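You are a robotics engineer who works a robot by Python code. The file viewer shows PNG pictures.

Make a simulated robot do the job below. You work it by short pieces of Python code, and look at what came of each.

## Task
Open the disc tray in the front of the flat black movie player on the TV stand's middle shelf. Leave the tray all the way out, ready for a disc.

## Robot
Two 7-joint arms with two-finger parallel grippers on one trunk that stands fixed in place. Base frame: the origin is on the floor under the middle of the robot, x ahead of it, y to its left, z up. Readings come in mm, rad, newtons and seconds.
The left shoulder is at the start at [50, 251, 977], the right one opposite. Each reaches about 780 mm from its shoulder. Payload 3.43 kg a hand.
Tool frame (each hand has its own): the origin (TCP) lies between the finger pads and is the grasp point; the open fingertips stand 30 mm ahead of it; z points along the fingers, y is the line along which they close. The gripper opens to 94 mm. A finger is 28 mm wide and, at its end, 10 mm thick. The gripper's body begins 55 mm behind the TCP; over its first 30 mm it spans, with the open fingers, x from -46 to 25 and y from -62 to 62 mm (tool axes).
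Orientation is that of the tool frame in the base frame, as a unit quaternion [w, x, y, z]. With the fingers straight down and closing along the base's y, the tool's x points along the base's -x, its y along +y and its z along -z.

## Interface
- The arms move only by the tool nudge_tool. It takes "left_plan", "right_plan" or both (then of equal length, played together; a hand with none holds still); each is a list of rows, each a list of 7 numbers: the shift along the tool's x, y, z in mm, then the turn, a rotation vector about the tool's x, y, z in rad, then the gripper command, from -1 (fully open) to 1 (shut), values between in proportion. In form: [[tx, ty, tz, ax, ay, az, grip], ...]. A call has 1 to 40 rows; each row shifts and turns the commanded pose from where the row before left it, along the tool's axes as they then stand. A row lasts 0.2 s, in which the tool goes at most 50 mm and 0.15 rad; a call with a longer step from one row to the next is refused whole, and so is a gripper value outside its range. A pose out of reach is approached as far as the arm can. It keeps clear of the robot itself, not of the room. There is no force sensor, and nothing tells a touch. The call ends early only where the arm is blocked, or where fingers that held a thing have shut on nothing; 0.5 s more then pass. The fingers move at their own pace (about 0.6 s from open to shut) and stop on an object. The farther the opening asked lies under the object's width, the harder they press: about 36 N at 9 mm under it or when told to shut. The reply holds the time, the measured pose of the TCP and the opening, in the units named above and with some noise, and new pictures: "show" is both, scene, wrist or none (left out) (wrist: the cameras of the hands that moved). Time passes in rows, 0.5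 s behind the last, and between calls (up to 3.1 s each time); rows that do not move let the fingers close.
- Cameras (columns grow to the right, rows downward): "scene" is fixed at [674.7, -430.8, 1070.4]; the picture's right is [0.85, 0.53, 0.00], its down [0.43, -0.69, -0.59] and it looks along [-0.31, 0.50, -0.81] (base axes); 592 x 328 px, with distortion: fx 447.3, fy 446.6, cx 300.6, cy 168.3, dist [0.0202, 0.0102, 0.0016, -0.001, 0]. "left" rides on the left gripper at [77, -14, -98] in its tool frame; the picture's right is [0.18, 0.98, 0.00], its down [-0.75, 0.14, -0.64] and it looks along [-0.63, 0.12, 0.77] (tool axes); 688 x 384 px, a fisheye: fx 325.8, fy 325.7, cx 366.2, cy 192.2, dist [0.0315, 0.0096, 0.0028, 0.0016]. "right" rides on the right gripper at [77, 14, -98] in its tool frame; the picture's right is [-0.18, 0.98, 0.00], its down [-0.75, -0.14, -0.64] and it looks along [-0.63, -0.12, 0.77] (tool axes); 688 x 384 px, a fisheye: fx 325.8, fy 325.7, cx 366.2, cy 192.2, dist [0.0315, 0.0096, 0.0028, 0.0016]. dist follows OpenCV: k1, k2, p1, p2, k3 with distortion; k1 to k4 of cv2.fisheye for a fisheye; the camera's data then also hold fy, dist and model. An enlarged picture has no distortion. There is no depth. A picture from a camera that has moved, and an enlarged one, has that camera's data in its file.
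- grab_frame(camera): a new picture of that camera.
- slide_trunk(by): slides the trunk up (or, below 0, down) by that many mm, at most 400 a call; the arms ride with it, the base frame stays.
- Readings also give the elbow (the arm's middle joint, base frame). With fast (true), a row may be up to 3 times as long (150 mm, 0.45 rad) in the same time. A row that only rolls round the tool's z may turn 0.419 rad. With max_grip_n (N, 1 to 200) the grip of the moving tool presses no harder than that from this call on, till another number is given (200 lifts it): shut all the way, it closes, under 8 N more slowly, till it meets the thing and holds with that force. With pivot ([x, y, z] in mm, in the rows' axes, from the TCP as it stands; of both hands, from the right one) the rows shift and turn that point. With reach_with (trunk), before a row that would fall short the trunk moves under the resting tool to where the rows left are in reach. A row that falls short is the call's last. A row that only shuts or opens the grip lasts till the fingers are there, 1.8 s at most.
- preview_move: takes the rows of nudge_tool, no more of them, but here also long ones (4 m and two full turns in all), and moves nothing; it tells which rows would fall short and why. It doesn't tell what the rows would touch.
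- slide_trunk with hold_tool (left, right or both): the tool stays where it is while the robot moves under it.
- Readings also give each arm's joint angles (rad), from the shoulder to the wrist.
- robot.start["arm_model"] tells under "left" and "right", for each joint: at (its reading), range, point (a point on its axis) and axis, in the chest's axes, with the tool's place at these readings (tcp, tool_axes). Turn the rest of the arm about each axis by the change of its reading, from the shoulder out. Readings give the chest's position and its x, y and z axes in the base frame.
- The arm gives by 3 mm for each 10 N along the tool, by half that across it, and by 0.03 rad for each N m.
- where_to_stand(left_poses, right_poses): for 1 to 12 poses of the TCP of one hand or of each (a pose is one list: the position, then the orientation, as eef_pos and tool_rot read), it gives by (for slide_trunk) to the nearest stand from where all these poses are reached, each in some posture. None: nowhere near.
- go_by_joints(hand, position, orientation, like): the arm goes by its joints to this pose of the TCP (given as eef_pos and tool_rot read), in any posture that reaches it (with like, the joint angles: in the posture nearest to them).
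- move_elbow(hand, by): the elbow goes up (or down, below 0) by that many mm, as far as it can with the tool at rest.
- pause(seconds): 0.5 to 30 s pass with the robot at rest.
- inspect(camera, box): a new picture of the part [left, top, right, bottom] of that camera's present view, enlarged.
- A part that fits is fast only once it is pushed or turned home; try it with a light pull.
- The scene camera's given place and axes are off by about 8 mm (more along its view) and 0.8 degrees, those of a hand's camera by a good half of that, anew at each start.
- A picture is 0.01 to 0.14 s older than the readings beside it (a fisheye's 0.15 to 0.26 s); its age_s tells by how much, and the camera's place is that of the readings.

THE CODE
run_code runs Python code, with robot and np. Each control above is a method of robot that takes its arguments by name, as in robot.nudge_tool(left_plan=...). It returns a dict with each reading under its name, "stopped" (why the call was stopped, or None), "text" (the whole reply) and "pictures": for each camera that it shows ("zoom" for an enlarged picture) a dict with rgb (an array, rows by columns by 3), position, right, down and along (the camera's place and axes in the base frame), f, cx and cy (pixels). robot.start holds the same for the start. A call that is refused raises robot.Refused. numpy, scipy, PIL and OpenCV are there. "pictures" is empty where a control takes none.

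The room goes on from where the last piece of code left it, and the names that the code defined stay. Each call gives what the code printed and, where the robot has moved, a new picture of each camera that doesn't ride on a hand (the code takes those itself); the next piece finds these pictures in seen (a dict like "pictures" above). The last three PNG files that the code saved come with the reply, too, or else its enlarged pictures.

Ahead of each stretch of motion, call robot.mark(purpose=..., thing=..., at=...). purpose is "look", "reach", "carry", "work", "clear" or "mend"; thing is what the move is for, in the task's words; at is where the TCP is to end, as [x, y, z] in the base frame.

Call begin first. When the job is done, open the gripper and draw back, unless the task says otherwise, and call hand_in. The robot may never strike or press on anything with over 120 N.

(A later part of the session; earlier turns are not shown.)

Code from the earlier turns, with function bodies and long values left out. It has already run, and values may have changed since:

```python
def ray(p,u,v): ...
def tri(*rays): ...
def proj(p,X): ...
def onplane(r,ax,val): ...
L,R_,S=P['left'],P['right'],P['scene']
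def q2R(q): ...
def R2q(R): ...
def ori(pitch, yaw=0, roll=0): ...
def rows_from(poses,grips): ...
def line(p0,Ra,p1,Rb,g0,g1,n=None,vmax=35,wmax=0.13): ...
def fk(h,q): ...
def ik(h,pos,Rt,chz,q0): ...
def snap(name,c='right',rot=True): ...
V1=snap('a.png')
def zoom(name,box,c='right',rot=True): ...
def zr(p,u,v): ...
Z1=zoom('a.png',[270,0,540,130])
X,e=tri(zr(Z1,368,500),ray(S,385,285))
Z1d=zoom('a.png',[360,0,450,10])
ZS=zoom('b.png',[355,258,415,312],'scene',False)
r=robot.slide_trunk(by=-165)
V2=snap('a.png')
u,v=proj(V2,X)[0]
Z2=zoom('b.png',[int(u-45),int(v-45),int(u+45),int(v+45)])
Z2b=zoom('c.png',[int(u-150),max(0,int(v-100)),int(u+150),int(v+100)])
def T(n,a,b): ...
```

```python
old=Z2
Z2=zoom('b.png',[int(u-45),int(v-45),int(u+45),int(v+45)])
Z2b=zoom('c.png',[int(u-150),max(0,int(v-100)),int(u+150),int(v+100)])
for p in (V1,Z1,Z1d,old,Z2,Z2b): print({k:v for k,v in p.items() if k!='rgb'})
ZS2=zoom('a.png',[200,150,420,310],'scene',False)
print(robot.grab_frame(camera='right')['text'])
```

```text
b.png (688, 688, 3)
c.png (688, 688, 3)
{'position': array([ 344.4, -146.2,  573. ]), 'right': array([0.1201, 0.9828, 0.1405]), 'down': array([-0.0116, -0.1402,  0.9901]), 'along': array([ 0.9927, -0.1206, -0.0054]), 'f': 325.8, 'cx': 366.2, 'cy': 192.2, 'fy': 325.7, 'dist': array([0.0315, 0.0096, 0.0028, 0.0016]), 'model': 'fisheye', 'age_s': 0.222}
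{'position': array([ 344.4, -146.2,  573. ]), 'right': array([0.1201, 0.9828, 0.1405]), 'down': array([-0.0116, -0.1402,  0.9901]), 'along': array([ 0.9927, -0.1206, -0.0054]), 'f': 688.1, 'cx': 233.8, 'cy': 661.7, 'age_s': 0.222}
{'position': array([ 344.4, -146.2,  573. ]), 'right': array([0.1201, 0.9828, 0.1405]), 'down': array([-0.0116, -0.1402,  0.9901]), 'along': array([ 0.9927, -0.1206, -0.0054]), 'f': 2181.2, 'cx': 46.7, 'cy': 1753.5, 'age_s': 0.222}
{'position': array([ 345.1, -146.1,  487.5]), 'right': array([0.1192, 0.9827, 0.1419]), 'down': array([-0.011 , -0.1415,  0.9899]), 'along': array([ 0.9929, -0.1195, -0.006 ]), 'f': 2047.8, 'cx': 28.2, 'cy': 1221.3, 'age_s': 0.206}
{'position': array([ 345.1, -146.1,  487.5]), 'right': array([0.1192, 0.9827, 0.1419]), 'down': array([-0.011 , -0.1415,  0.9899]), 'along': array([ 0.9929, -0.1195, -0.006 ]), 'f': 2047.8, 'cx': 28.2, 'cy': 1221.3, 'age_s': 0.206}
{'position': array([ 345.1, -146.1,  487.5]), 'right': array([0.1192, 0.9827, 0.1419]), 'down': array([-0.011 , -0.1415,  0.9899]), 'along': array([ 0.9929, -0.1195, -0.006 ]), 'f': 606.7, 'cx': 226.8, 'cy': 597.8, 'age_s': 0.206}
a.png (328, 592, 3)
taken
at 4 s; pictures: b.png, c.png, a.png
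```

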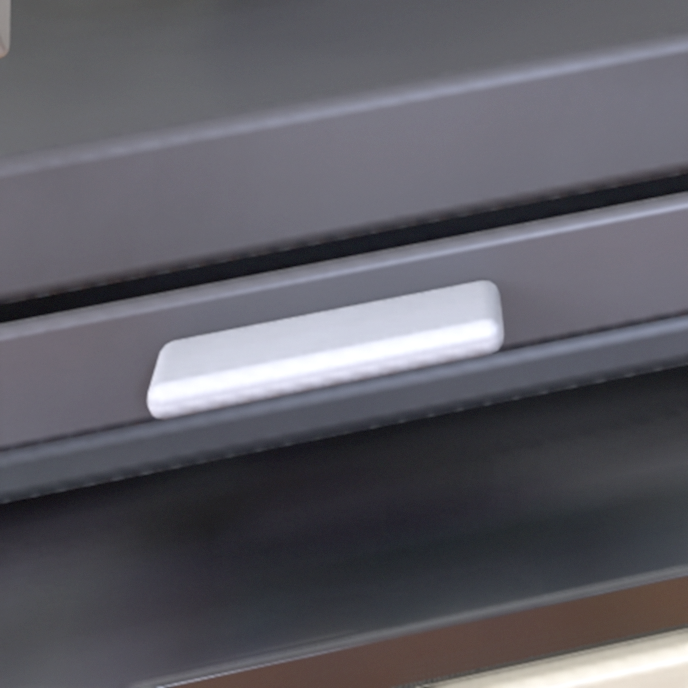

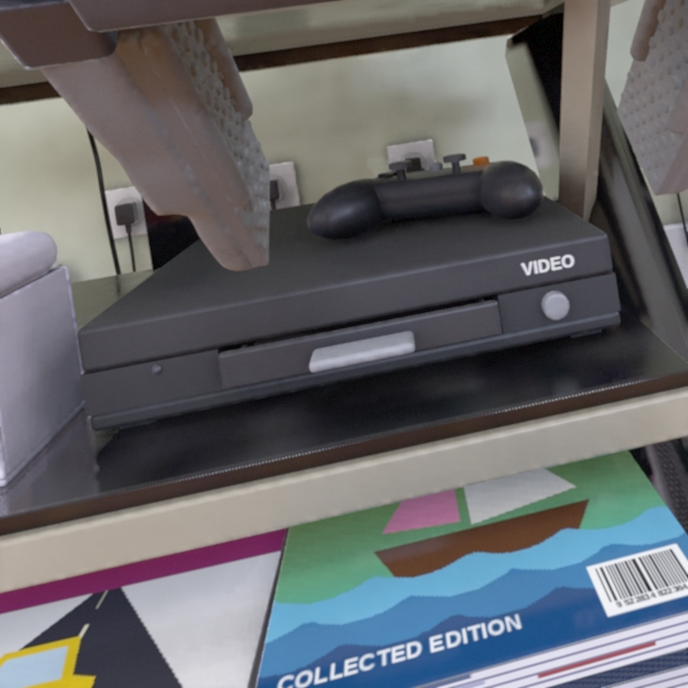

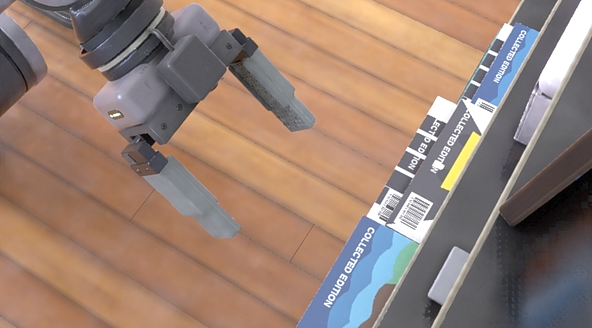

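```python
r=robot.pause(seconds=0.5);print(r['text']);S2=r
V2=robot.grab_frame(camera='right')['pictures']['right']
Z2=zoom('b.png',[int(u-45),int(v-45),int(u+45),int(v+45)])
Z2b=zoom('c.png',[int(u-150),max(0,int(v-100)),int(u+150),int(v+100)])
print({k:v for k,v in Z2.items() if k!='rgb'})
ZS2=zoom('a.png',[225,175,345,275],'scene',False)
p=np.array(r['right_eef_pos']);Rr=q2R(r['right_tool_rot'])
for y in (-47,47,-57,57):
    print(y,proj(ZS2,p+Rr.apply([0,y,30])),(687-proj(Z2b,p+Rr.apply([0,y,30]))))
```

```text
time: 4.4
left_eef_pos: [335.3, 62.9, 450.0]
left_tool_rot: [0.0, 0.0, 1.0, 0.0]
left_width: 93.9
left_joint angles: [0.133, -0.024, -0.628, 1.658, 0.059, -1.78, 0.637]
left_elbow: [106.6, 231.7, 599.5]
right_eef_pos: [469.1, -160.3, 484.4]
right_tool_rot: [0.424, 0.0, 0.906, 0.0]
right_width: 94.0
right_joint angles: [0.255, 0.473, -0.892, 1.751, -0.26, -1.031, 1.098]
right_elbow: [131.0, -373.2, 630.9]
trunk travel left (down, up): [-107.0, 325.0]
chest position: [-0.1, 0.1, 892.6]
chest axes: [[1.0, 0.0, 0.0], [0.0, 1.0, 0.0], [0.0, 0.0, 1.0]]
b.png (688, 688, 3)
c.png (688, 688, 3)
{'position': array([ 344.7, -145.9,  487. ]), 'right': array([0.1193, 0.9827, 0.1419]), 'down': array([-0.0102, -0.1416,  0.9899]), 'along': array([ 0.9928, -0.1195, -0.0069]), 'f': 2047.8, 'cx': 28.2, 'cy': 1221.3, 'age_s': 0.218}
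a.png (328, 592, 3)
-47 [[264.96380195 250.63640116]] [[640.97515843 146.01815135]]
47 [[374.07107888  97.64740578]] [[262.27963285 207.11180595]]
-57 [[252.438652   268.19902541]] [[678.03286219 140.03975868]]
57 [[384.83347793  82.55649099]] [[218.45279377 214.18224008]]
at 4 s; pictures: scene, b.png, c.png, a.png
```

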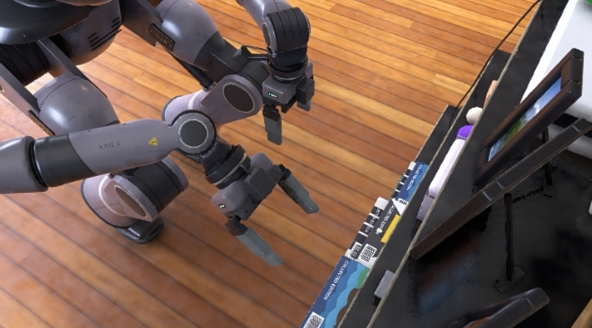

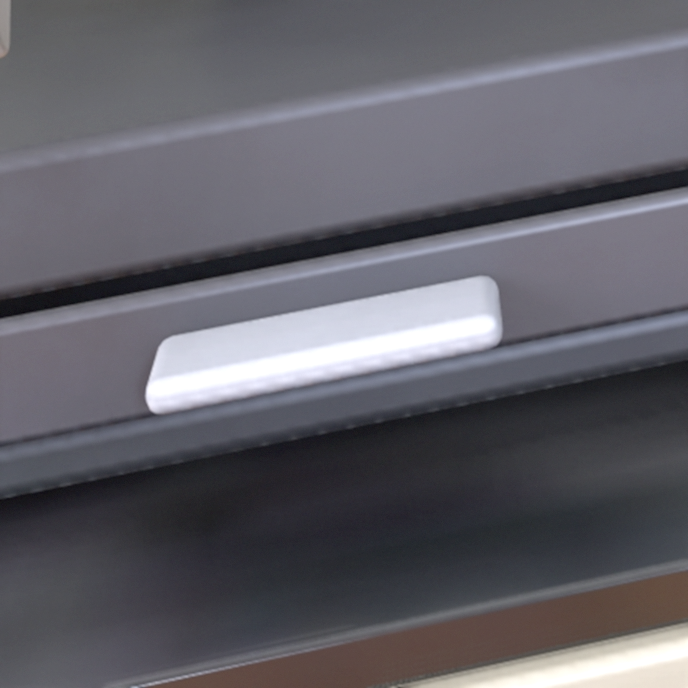

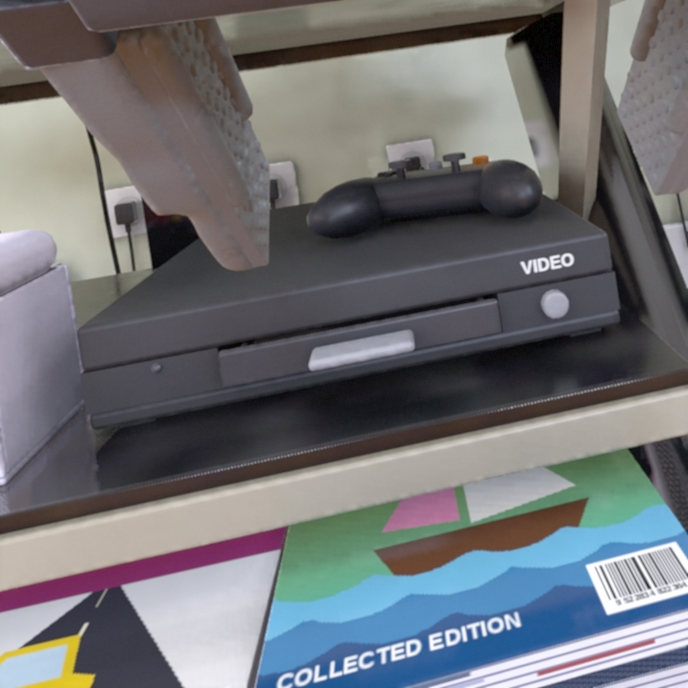

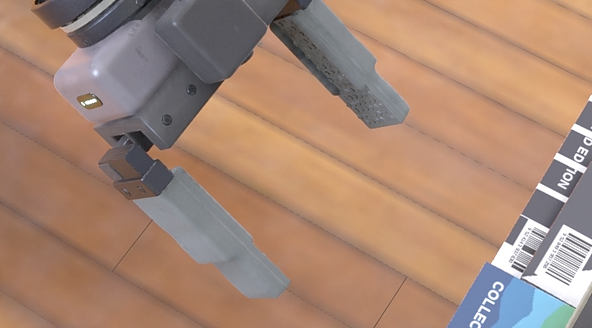

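```python
robot.mark(purpose='reach',thing='disc tray pull tab',at=[470,-160,410])
r=robot.slide_trunk(by=-75,hold_tool='left');print(r['text'])
r=robot.pause(seconds=0.5);S3=r;print(r['right_eef_pos'],r['right_tool_rot'])
V3=snap('a.png')
X=np.array([638,-118,373.])
u,v=proj(V3,X)[0];print(u,v)
Z3=zoom('b.png',[int(u-45),int(v-45),int(u+45),int(v+45)])
Z3b=zoom('c.png',[int(u-150),max(0,int(v-100)),int(u+150),int(v+100)])
```

```text
time: 5.4
left_eef_pos: [335.2, 62.8, 449.7]
left_tool_rot: [0.0, 0.0, 1.0, 0.0]
left_width: 93.9
left_joint angles: [0.141, -0.03, -0.627, 1.707, 0.061, -1.838, 0.641]
left_elbow: [107.0, 231.6, 585.5]
left hand out of reach, approached as far as the arm can: row 1
right_eef_pos: [469.2, -159.3, 466.5]
right_tool_rot: [0.424, 0.001, 0.906, -0.001]
right_width: 94.0
right_joint angles: [0.253, 0.473, -0.892, 1.751, -0.26, -1.031, 1.096]
right_elbow: [128.5, -374.0, 612.5]
trunk travel left (down, up): [-90.0, 342.0]
chest position: [-0.7, -0.3, 874.0]
chest axes: [[1.0, 0.0, 0.0], [0.0, 1.0, 0.0], [0.0, 0.0, 1.0]]
[469.1, -159.2, 466.8] [0.424, 0.0, 0.906, 0.0]
417.7192601987343 80.21600437617396
b.png (688, 688, 3)
c.png (688, 688, 3)
at 6 s; pictures: scene, a.png, b.png, c.png
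```

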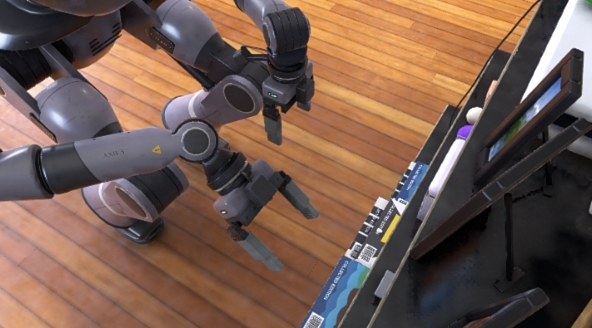

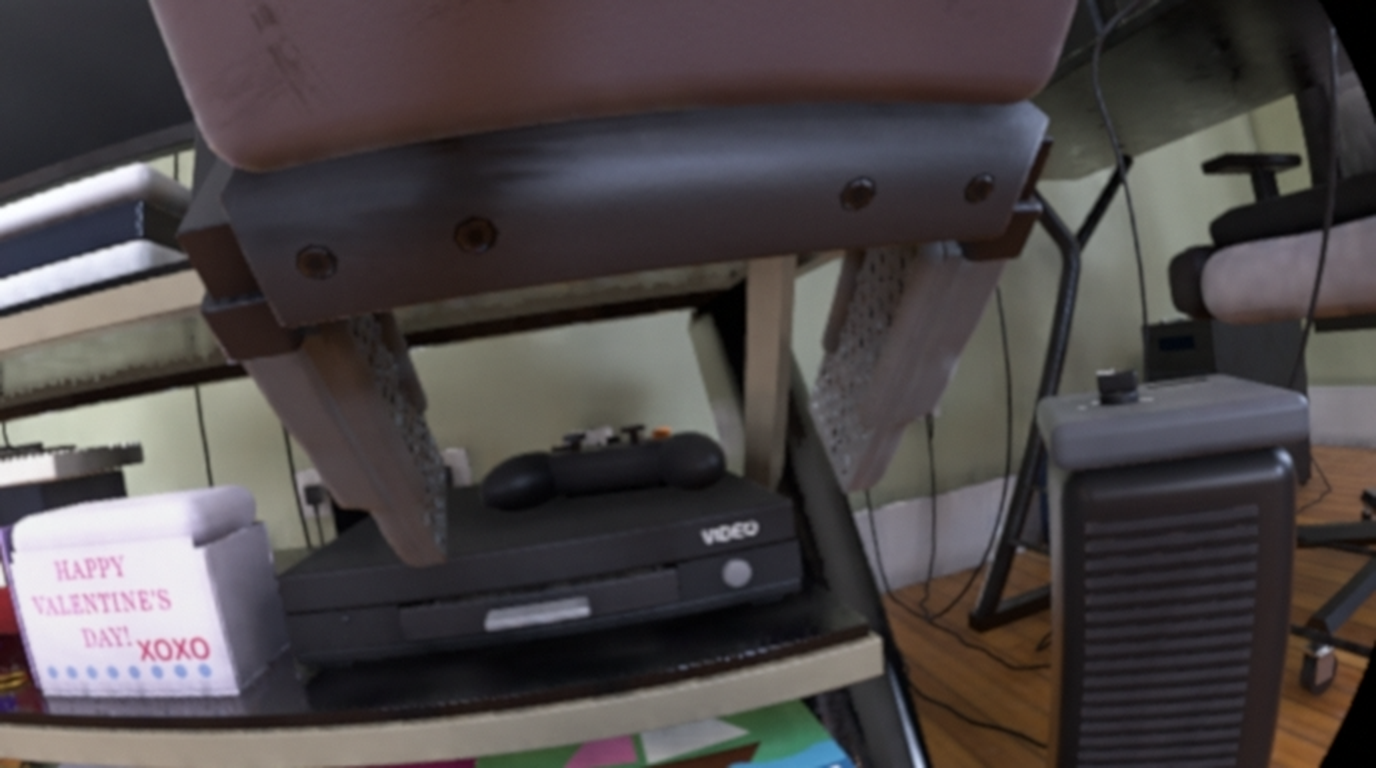

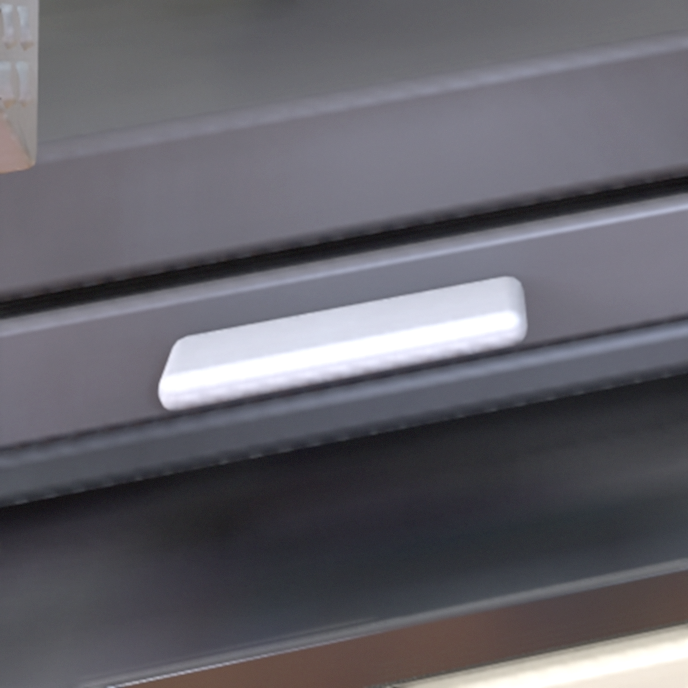

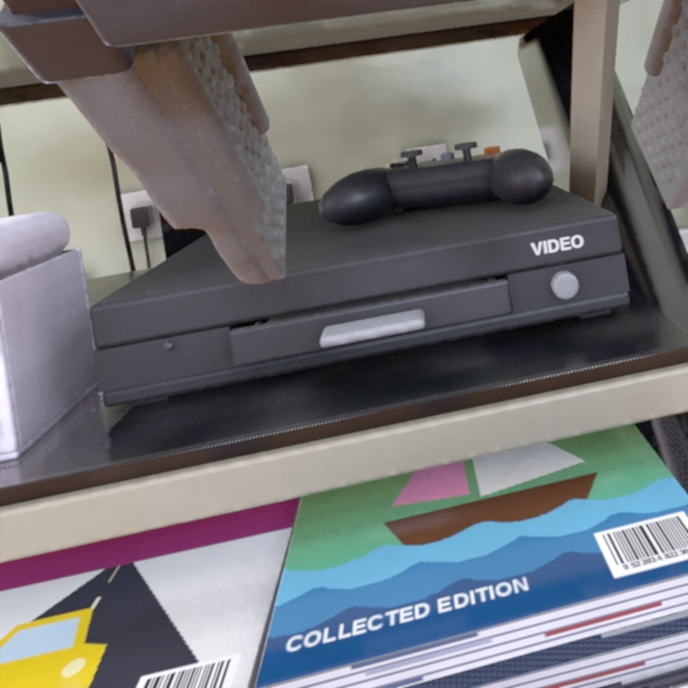

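```python
T('tab root L',zr(Z3,179,339),zr(Z2,161,339))
T('tab root R',zr(Z3,517,276),zr(Z2,493,276))
T('tab front top L',zr(Z3,160,378),zr(Z2,147,383))
T('tab front top R',zr(Z3,525,310),zr(Z2,499,315))
T('button',zr(Z3b,565,285),zr(Z2b,554,304))
cur_p=np.array([469.2,-159.4,466.6]);cur_R=ori(40)
for pit in (30,40):
  for x in (615,625,635,650):
    rows=line(cur_p,cur_R,[x,-117,386],ori(pit),-1,-1)
    print(pit,x,robot.preview_move(right_plan=rows)['text'], ik('right',np.array([x,-117,386]),ori(pit),874,np.array(S3['right_joint angles'])))
```

```text
tab root L (array([633.8, -95.1, 375.8]), [0.1, 0.1])
tab root R (array([ 630.3, -140.8,  377.1]), [0.5, 0.5])
tab front top L (array([616.9, -95.3, 377. ]), [0.4, 0.4])
tab front top R (array([ 617.2, -141.3,  377. ]), [0.3, 0.3])
button (array([ 637.2, -211.9,  373.6]), [0.2, 0.2])
30 615 every row is in reach (array([ 0.67, -0.02, -1.06,  0.51, -0.82, -0.47,  1.79]), np.float64(0.0))
30 625 every row is in reach (array([ 0.74, -0.08, -1.15,  0.34, -0.86, -0.42,  1.94]), np.float64(0.0))
30 635 right hand would fall short: row 8 (row 8: the arm is stretched; short by 5.0 mm and 0.0 rad; the last pose is in reach with the trunk moved by -50.0 mm; with reach_with the robot looks for a place from which the rows are in reach) (array([ 0.8 , -0.16, -1.28,  0.14, -0.92, -0.35,  2.16]), np.float64(3.8))
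30 650 right hand would fall short: row 8 (row 8: the arm is stretched; short by 15.0 mm and 0.017 rad; the last pose is in reach with the trunk moved by -50.0 mm; with reach_with the robot looks for a place from which the rows are in reach) (array([ 0.8 , -0.16, -0.99,  0.14, -1.14, -0.31,  2.09]), np.float64(14.2))
40 615 every row is in reach (array([ 0.67, -0.01, -0.91,  0.58, -0.35, -0.49,  1.21]), np.float64(0.0))
40 625 every row is in reach (array([ 0.73, -0.06, -0.91,  0.45, -0.37, -0.43,  1.24]), np.float64(0.0))
40 635 every row is in reach (array([ 0.84, -0.17, -0.98,  0.14, -0.45, -0.29,  1.42]), np.float64(0.3))
40 650 right hand would fall short: row 8 (row 8: the arm is stretched; short by 12.0 mm and 0.0 rad; the last pose is in reach with the trunk moved by -50.0 mm; with reach_with the robot looks for a place from which the rows are in reach) (array([ 0.87, -0.16, -1.16,  0.14, -0.24, -0.28,  1.4 ]), np.float64(11.4))
at 6 s; pictures: scene
```

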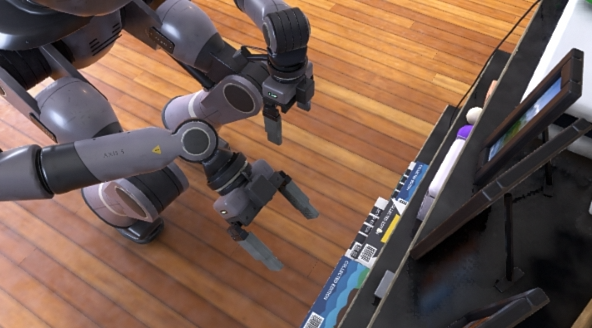

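```python
p=np.array(S3['right_eef_pos']);Rr=q2R(S3['right_tool_rot'])
def tooln(rr,p,Rr): return Rr.inv().apply(rr[0]-p),Rr.inv().apply(rr[1])
for uv in [(284,277),(286,180),(268,138),(255,212),(180,45)]:
    print(uv,onplane(tooln(zr(Z3b,*uv),p,Rr),1,47))
for uv in [(1376-843,768-490),(1376-811,768-405)]:
    print(uv,onplane(tooln(ray(V3,uv[0]/2-.5,uv[1]/2-.5),p,Rr),1,-47))
g=1-2*72/94
rows=line(cur_p,cur_R,[560,-118,398],cur_R,-1,g)+line([560,-118,398],cur_R,[610,-118,390],cur_R,g,g)+line([610,-118,390],cur_R,[400,-118,390],cur_R,g,g,n=21)
print(len(rows),robot.preview_move(right_plan=rows)['text'])
```

```text
(284, 277) [ 9.7 47.  36.1]
(286, 180) [-17.9  47.   36.6]
(268, 138) [-18.2  47.   18.5]
(255, 212) [ 6.5 47.  11.4]
(180, 45) [  1.2  47.  -31.5]
(533, 278) [ 10.3 -47.   32.7]
(565, 363) [-14.3 -47.   30.8]
28 right hand would fall short: row 21, 22, 23, 24, 25, 26, 27, 28 (row 21: the arm would meet the robot's body; short by 9.0 mm and 0.0 rad; no clear posture reaches the last pose from here; it does with the tool turned by [0.0, 0.262, 0.0] rad about the base axes; with reach_with the robot looks for a place from which the rows are in reach)
at 6 s; pictures: scene
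```

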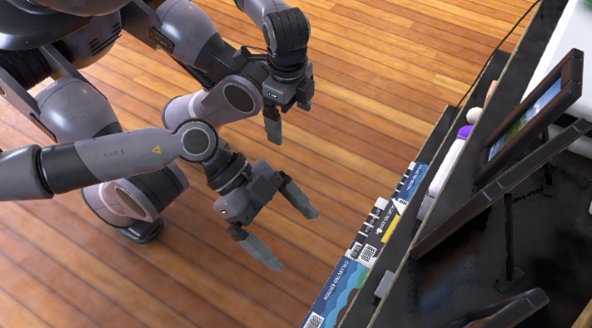

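```python
for pit in (48,52,56):
    Rg=ori(pit)
    a=line(cur_p,cur_R,[560,-118,402],Rg,-1,g)+line([560,-118,402],Rg,[620,-118,392],Rg,g,g)
    b=rows_from([([620-10*i,-118,392],Rg) for i in range(25)],[g]*24)
    print(pit,len(a),robot.preview_move(right_plan=a+b)['text'])
```

```text
48 8 right hand would fall short: row 25, 26, 27, 28, 29, 30, 31, 32 (row 25: the arm would meet the robot's body; short by 10.0 mm and 0.0 rad; no clear posture reaches the last pose from here; it does with the tool turned by [-0.14, 0.192, -0.122] rad about the base axes; with reach_with the robot looks for a place from which the rows are in reach)
52 8 every row is in reach
56 8 every row is in reach
at 6 s; pictures: scene
```

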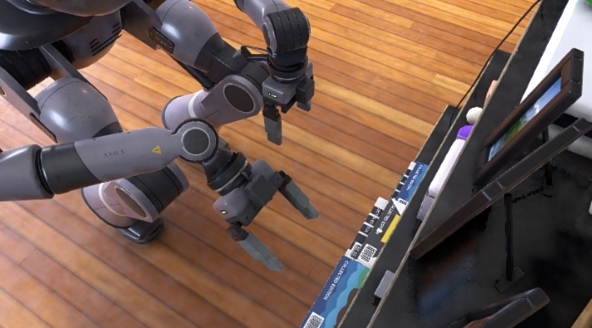

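```python
Rg=ori(53);pre=np.array([565,-118,400.])
robot.mark(purpose='reach',thing='disc tray pull tab',at=pre.tolist())
r=robot.nudge_tool(right_plan=line(cur_p,cur_R,pre,Rg,-1,g)+[[0,0,0,0,0,0,g]]*1);print(r['text'])
r=robot.pause(seconds=0.5);S4=r;print(r['right_eef_pos'],r['right_tool_rot'],r['right_width'])
V4=snap('a.png')
X=np.array([630,-118,374.])
u,v=proj(V4,X)[0];print(u,v)
Z4=zoom('b.png',[int(u-100),int(v-70),int(u+100),int(v+70)])
ZS4=zoom('c.png',[300,230,420,320],'scene',False)
```

```text
time: 7.6
left_eef_pos: [335.3, 62.9, 449.6]
left_tool_rot: [0.0, 0.0, 1.0, 0.0]
left_width: 93.9
left_joint angles: [0.141, -0.03, -0.627, 1.705, 0.061, -1.838, 0.641]
left_elbow: [107.0, 231.6, 585.5]
right_eef_pos: [565.9, -118.6, 400.2]
right_tool_rot: [0.316, 0.002, 0.949, -0.002]
right_width: 71.8
right_joint angles: [0.583, 0.138, -0.899, 1.012, 0.045, -0.869, 0.88]
right_elbow: [226.6, -278.7, 633.4]
right joints allow a turn about the tool's z of: [1.92, -4.887]
trunk travel left (down, up): [-90.0, 342.0]
chest position: [-0.7, -0.3, 874.0]
chest axes: [[1.0, 0.0, 0.0], [0.0, 1.0, 0.0], [0.0, 0.0, 1.0]]
[566.0, -118.4, 400.5] [0.318, 0.001, 0.948, -0.001] 71.8
379.9314924771563 166.06549779514424
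b.png (688, 688, 3)
c.png (328, 592, 3)
at 8 s; pictures: scene, a.png, b.png, c.png
```

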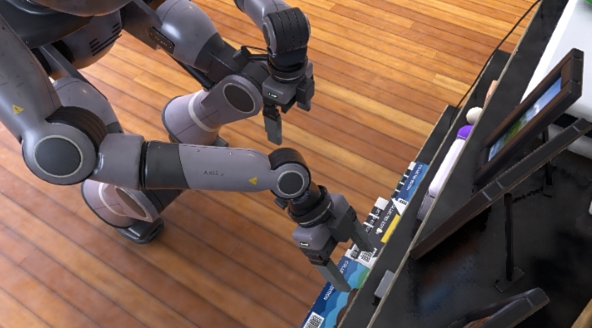

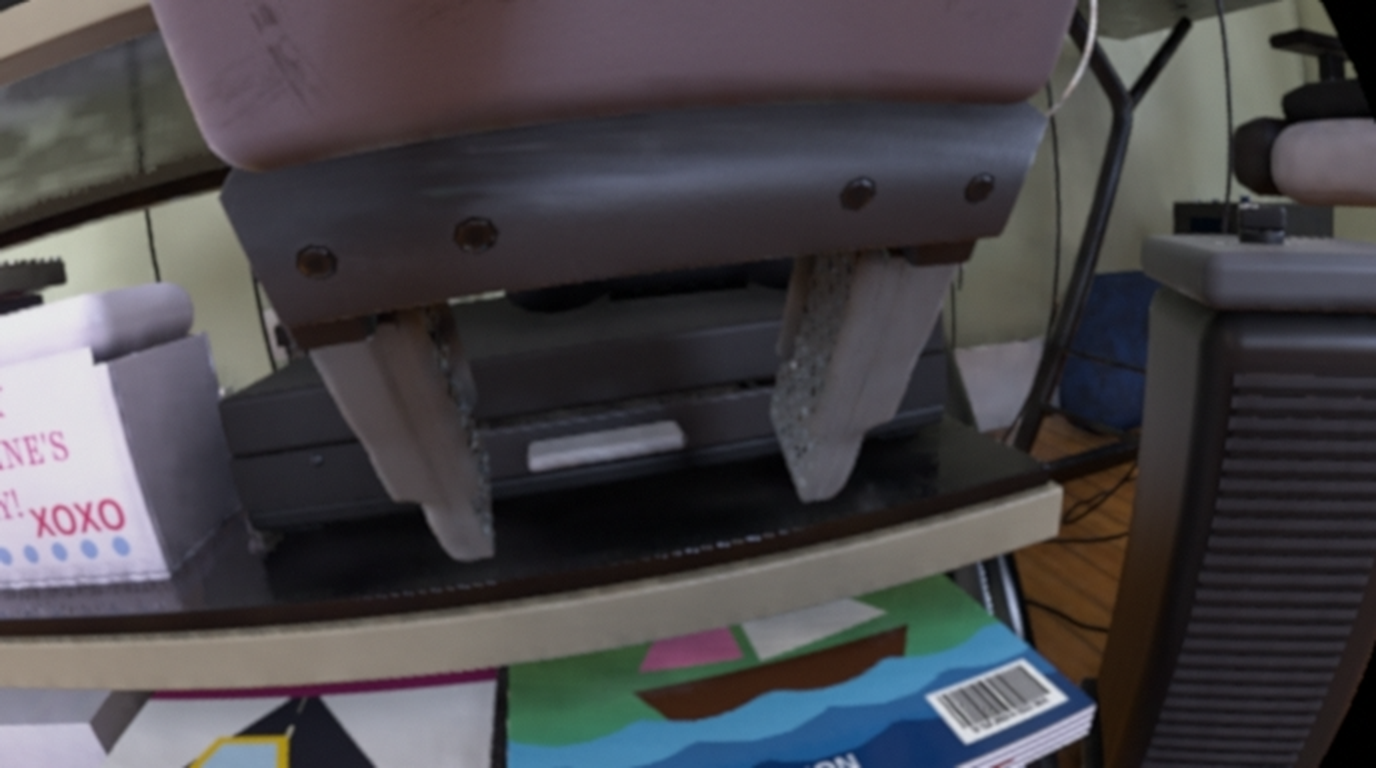

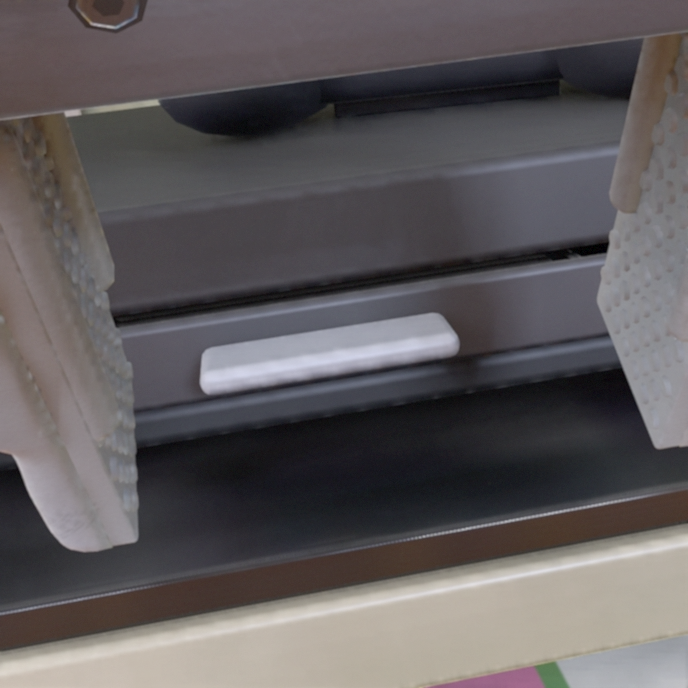

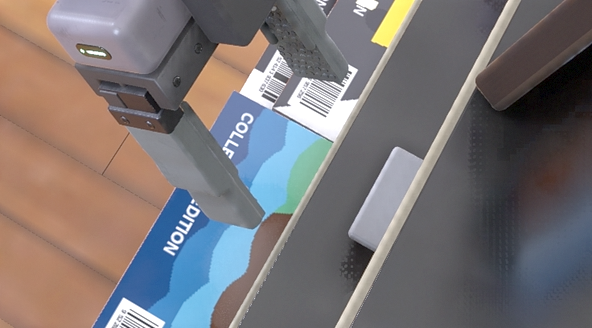

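```python
T('tab root L',zr(Z4,204,349),zr(Z2,161,339))
T('tab root R',zr(Z4,440,312),zr(Z2,493,276))
T('tab front bot L',zr(Z4,202,394),zr(Z2,149,412))
T('tab front bot R',zr(Z4,459,354),zr(Z2,500,345))
T('led',ray(V4,(1375-317)/2-.25,(767-461)/2-.25),zr(Z2b,156,368))
T('shelf corner',ray(V4,(1375-1062)/2-.25,(767-533)/2-.25),ray(V2,(1375-886)/2-.25,(767-708)/2-.25))
p=np.array(S4['right_eef_pos']);Rr=q2R(S4['right_tool_rot'])
for uv,y in [((138,541),35.9),((133,368),35.9),((656,447),-35.9),((597,299),-35.9)]:
    t=onplane(tooln(zr(Z4,*uv),p,Rr),1,y);print(uv,t,(p+Rr.apply(t)).round(1))
for uv,z in [((265,216),383),((349,68),383),((394,146),377),((347,234),377),((424,159),377)]:
    print(uv,onplane(ray(ZS4,*uv),2,z))
Z4a=zoom('a.png',[int(u-45),int(v-45),int(u+55),int(v+45)])
Z4b=zoom('b.png',[int(u-190),int(v-90),int(u+210),int(v+70)])
ZS4a=zoom('c.png',[325,240,410,300],'scene',False)
```

```text
tab root L (array([658.5, -90.8, 366.5]), [0.2, 0.2])
tab root R (array([ 658.1, -140.8,  366.8]), [0.3, 0.3])
tab front bot L (array([646.4, -89.8, 361.2]), [0.2, 0.2])
tab front bot R (array([ 641.2, -140.7,  363.1]), [0.1, 0.1])
led (array([667.3, -11.8, 367.7]), [0.3, 0.3])
shelf corner (array([ 606.9, -271.9,  314.7]), [1.3, 1.3])
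(138, 541) [ 7.9 35.9 39.9] [583.8 -82.6 363.9]
(133, 368) [-22.1  35.9  41.3] [608.6 -82.6 380.8]
(656, 447) [ 11.9 -35.9  30.2] [ 574.6 -154.4  369.3]
(597, 299) [-14.2 -35.9  30.5] [ 595.6 -154.4  384.8]
(265, 216) [ 605.6 -167.4  383. ]
(349, 68) [605.2 -85.  383. ]
(394, 146) [ 638.9 -105.7  377. ]
(347, 234) [ 639.1 -153.4  377. ]
(424, 159) [ 652.9 -104.2  377. ]
a.png (688, 688, 3)
b.png (688, 688, 3)
c.png (328, 592, 3)
at 8 s; pictures: a.png, b.png, c.png
```

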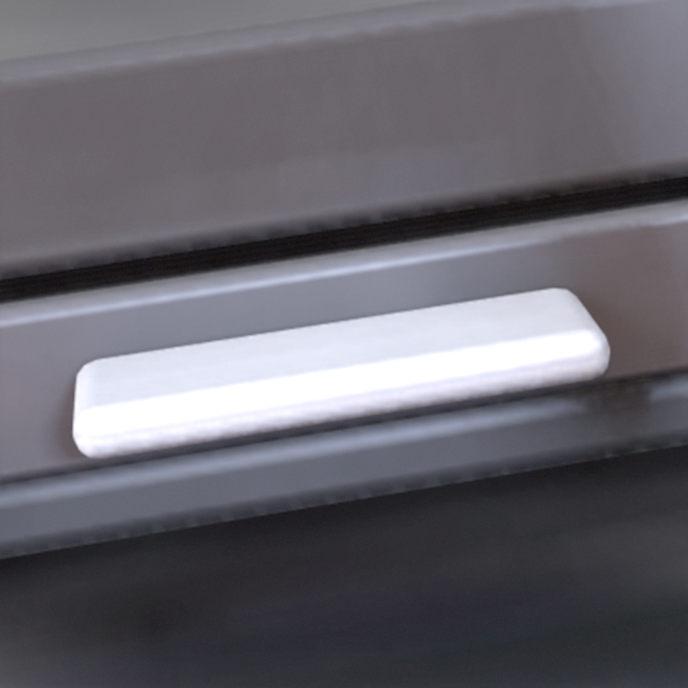

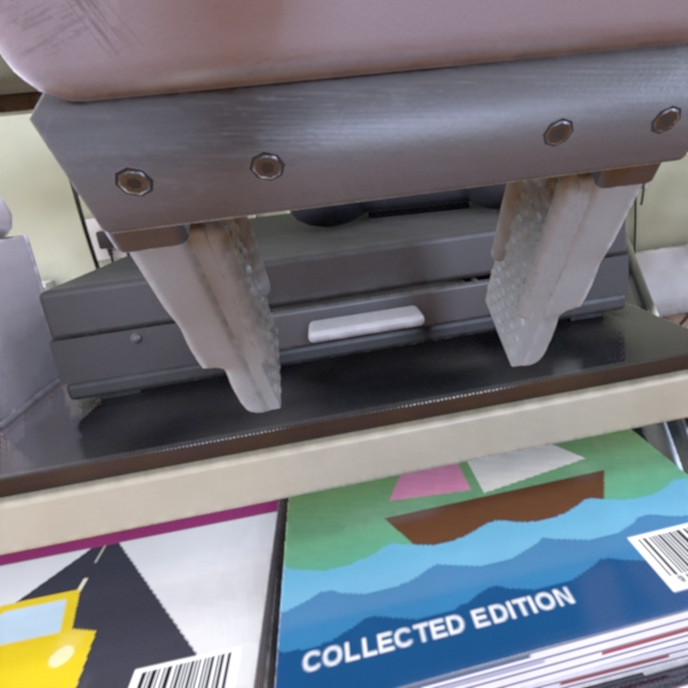

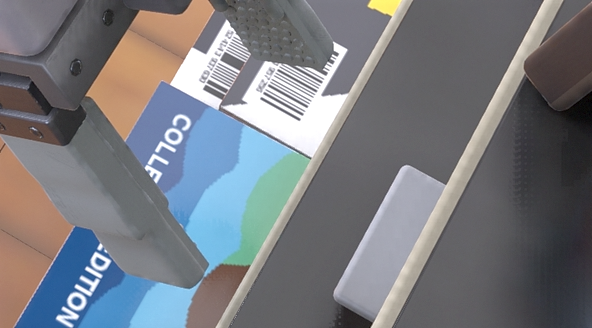

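```python
gp=np.array([614,-114.2,386.5])
robot.mark(purpose='reach',thing='disc tray pull tab',at=gp.tolist())
r=robot.nudge_tool(right_plan=line([565.8,-118.4,400.3],Rg,gp,Rg,g,g,n=5)+[[0,0,0,0,0,0,g]]);print(r['text']);S5=r
V5=snap('a.png')
u,v=proj(V5,[640,-114,368])[0]
Z5=zoom('b.png',[int(u-100),int(v-70),int(u+100),int(v+70)])
ZS5=zoom('c.png',[335,245,420,310],'scene',False)
```

```text
time: 9.4
left_eef_pos: [335.3, 62.8, 449.6]
left_tool_rot: [0.0, 0.0, 1.0, 0.0]
left_width: 93.9
left_joint angles: [0.141, -0.03, -0.627, 1.705, 0.061, -1.838, 0.641]
left_elbow: [107.0, 231.6, 585.5]
right_eef_pos: [613.8, -112.7, 385.0]
right_tool_rot: [0.317, 0.001, 0.949, -0.001]
right_width: 71.8
right_joint angles: [0.777, -0.065, -0.88, 0.471, 0.101, -0.611, 0.798]
right_elbow: [266.6, -216.9, 672.3]
right joints allow a turn about the tool's z of: [2.443, -4.363]
trunk travel left (down, up): [-90.0, 342.0]
chest position: [-0.7, -0.3, 874.0]
chest axes: [[1.0, 0.0, 0.0], [0.0, 1.0, 0.0], [0.0, 0.0, 1.0]]
b.png (688, 688, 3)
c.png (328, 592, 3)
at 9 s; pictures: scene, a.png, b.png, c.png
```

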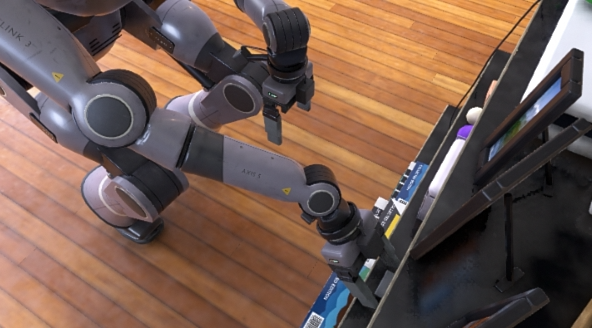

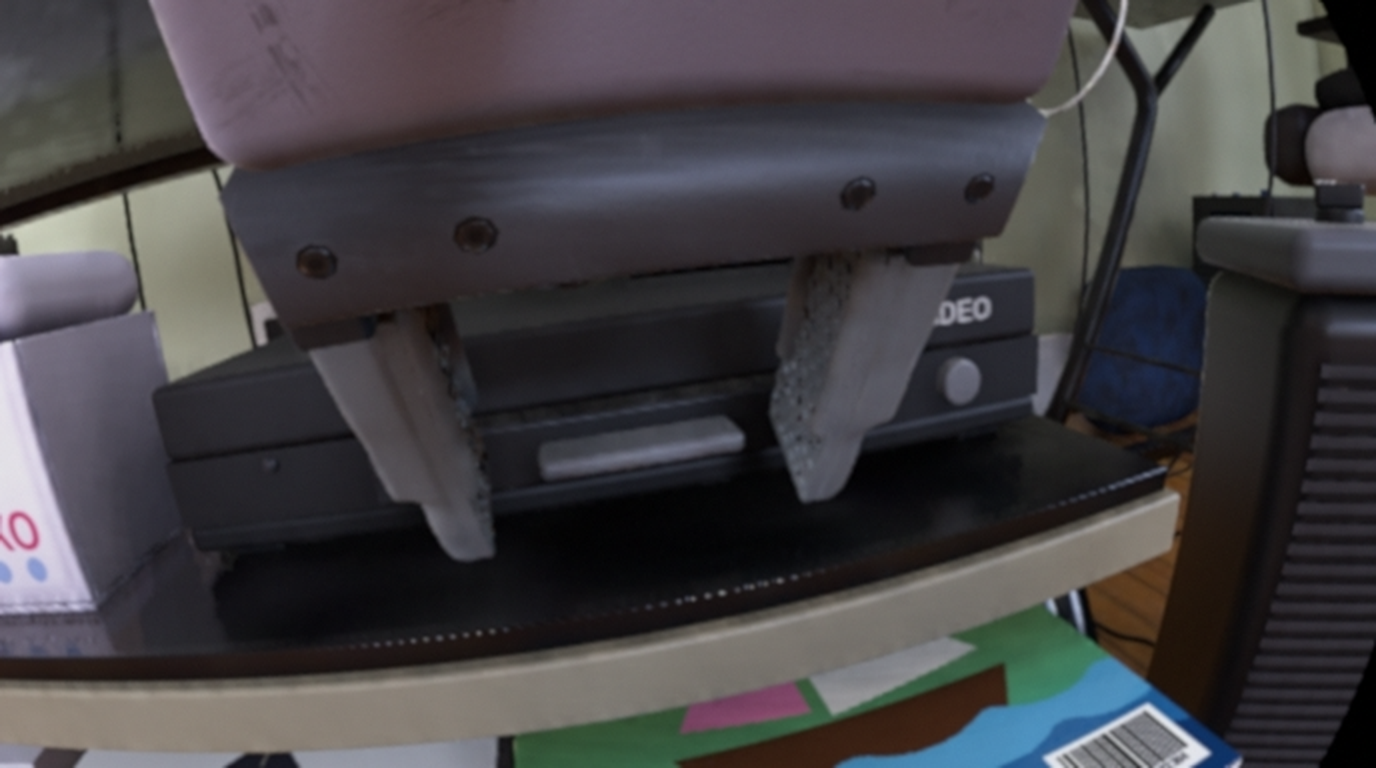

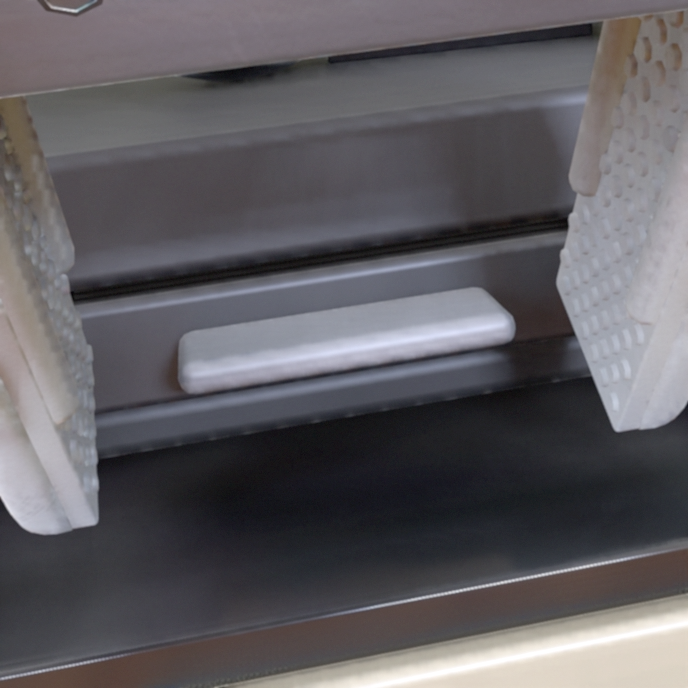

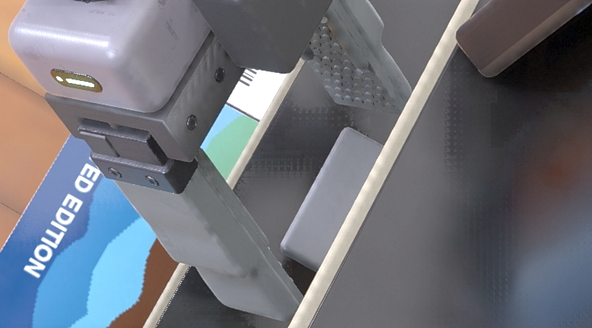

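```python
robot.mark(purpose='reach',thing='disc tray pull tab',at=gp.tolist())
r=robot.nudge_tool(right_plan=[[0,0,0,0,0,0,1]],max_grip_n=18);print(r['text']);S6=r
V6=snap('a.png')
Z6=zoom('b.png',[int(u-100),int(v-70),int(u+100),int(v+70)])
ZS6=zoom('c.png',[335,245,420,310],'scene',False)
```

```text
time: 11.0
left_eef_pos: [335.2, 62.8, 449.7]
left_tool_rot: [0.0, 0.0, 1.0, 0.0]
left_width: 93.9
left_joint angles: [0.141, -0.03, -0.627, 1.705, 0.061, -1.838, 0.641]
left_elbow: [107.0, 231.6, 585.5]
right_eef_pos: [613.7, -115.2, 385.5]
right_tool_rot: [0.317, 0.002, 0.948, -0.003]
right_width: 49.6
right_joint angles: [0.777, -0.063, -0.88, 0.471, 0.099, -0.613, 0.799]
right_elbow: [267.0, -220.1, 671.2]
right joints allow a turn about the tool's z of: [2.443, -4.363]
trunk travel left (down, up): [-90.0, 342.0]
chest position: [-0.8, -0.3, 874.1]
chest axes: [[1.0, 0.0, 0.0002], [0.0, 1.0, 0.0], [-0.0002, 0.0, 1.0]]
b.png (688, 688, 3)
c.png (328, 592, 3)
at 11 s; pictures: scene, a.png, b.png, c.png
```

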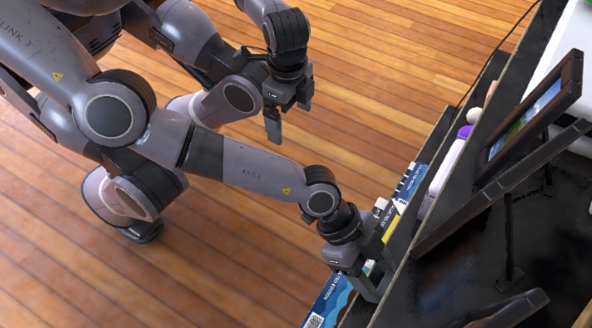

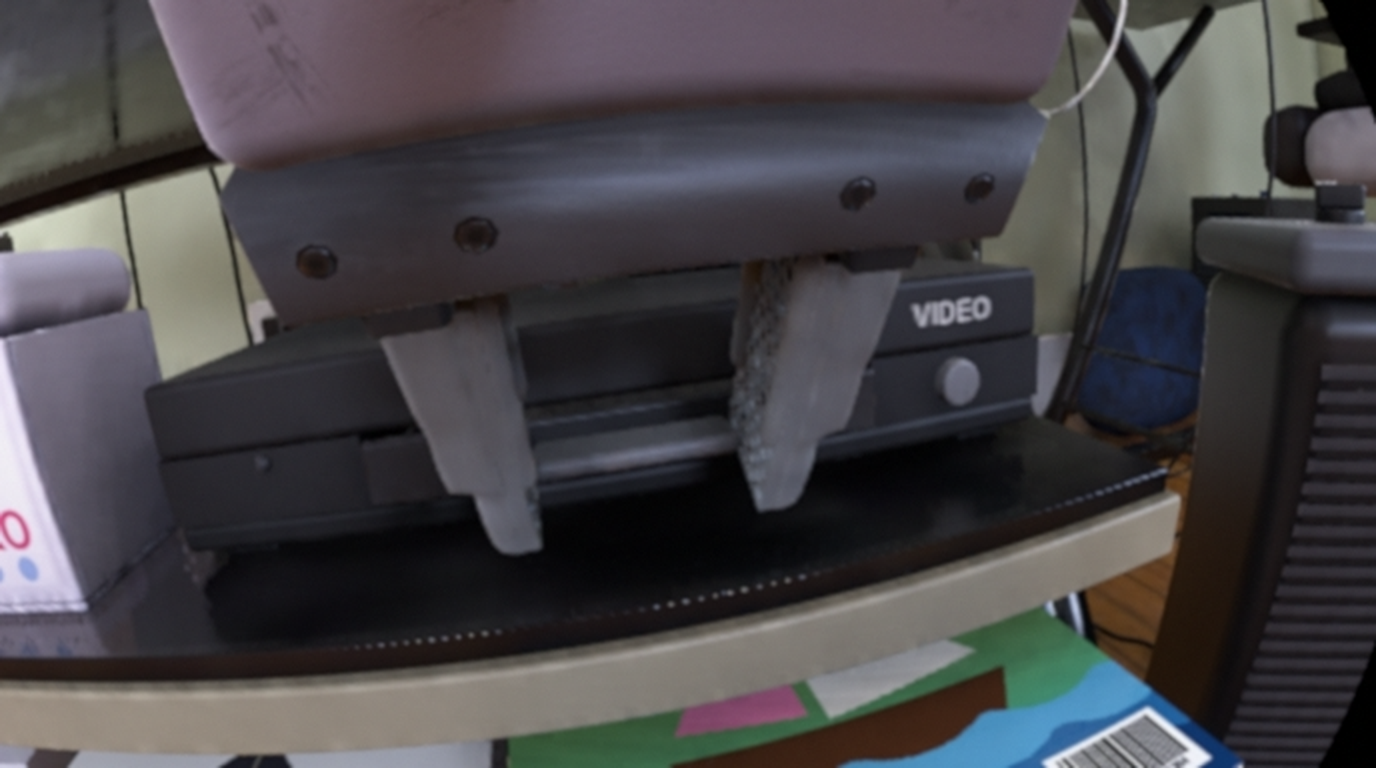

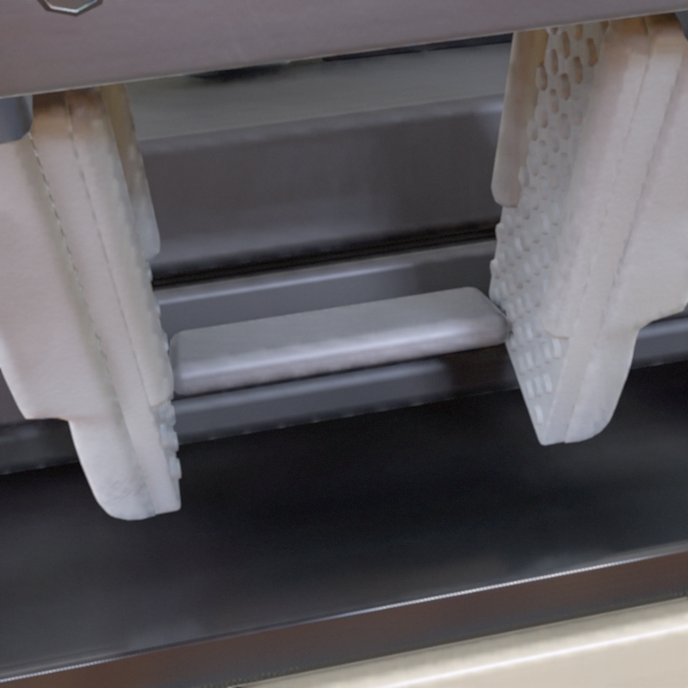

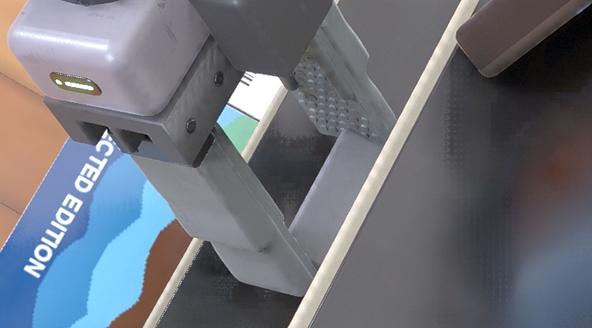

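```python
p=np.array(S6['right_eef_pos']);Rr=q2R(S6['right_tool_rot'])
for n,uv in [('tip up',(490,292)),('tip low',(540,443)),('tab front top',(510,322)),('tab front bot',(508,342)),('tab root top',(478,287))]:
    t=onplane(tooln(zr(Z6,*uv),p,Rr),1,-25);print(n,t,(p+Rr.apply(t)).round(1))
uu,vv=proj(V6,p+Rr.apply([-5,-25,30]))[0]
Z6a=zoom('a.png',[int(uu-35),int(vv-35),int(uu+35),int(vv+35)])
```

```text
tip up [-15.  -25.   31.5] [ 644.5 -140.4  369.5]
tip low [ 11.2 -25.   32.1] [ 623.9 -140.4  353.2]
tab front top [ -5.9 -25.   26.9] [ 634.5 -140.4  367.7]
tab front bot [ -5.2 -25.   31. ] [ 636.4 -140.4  364. ]
tab root top [-20.1 -25.   37. ] [ 651.9 -140.5  368.1]
a.png (688, 688, 3)
at 11 s; pictures: a.png
```

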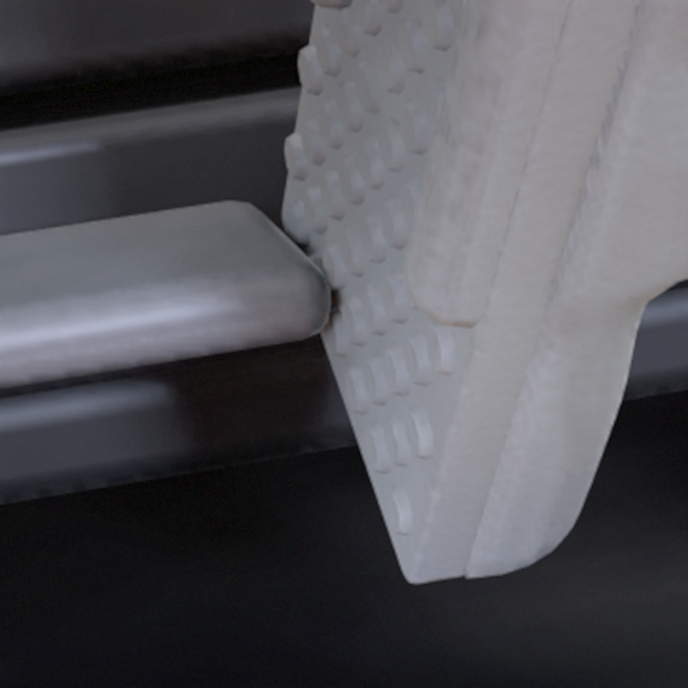

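```python
p1=gp+[-95,-0.6,0]
robot.mark(purpose='work',thing='disc tray',at=p1.tolist())
r=robot.nudge_tool(right_plan=line(gp,Rg,p1,Rg,1,1,n=12));print(r['text']);S7=r
V7=snap('a.png')
Z7=zoom('b.png',[int(u-100),int(v-70),int(u+100),int(v+70)])
ZS7=zoom('c.png',[290,215,440,325],'scene',False)
```

```text
time: 14.0
left_eef_pos: [335.2, 62.8, 449.6]
left_tool_rot: [0.0, 0.0, 1.0, 0.0]
left_width: 93.9
left_joint angles: [0.141, -0.03, -0.627, 1.707, 0.061, -1.84, 0.641]
left_elbow: [107.8, 230.7, 584.6]
right_eef_pos: [518.6, -115.0, 387.8]
right_tool_rot: [0.316, 0.002, 0.949, -0.004]
right_width: 49.6
right_joint angles: [0.463, 0.194, -0.93, 1.189, -0.045, -0.934, 0.974]
right_elbow: [193.2, -293.3, 616.3]
right joints allow a turn about the tool's z of: [1.571, -5.236]
trunk travel left (down, up): [-90.0, 342.0]
chest position: [-0.7, -0.3, 873.5]
chest axes: [[1.0, 0.0, 0.0], [0.0, 1.0, 0.0], [0.0, 0.0, 1.0]]
b.png (688, 688, 3)
c.png (328, 592, 3)
at 14 s; pictures: scene, a.png, b.png, c.png
```

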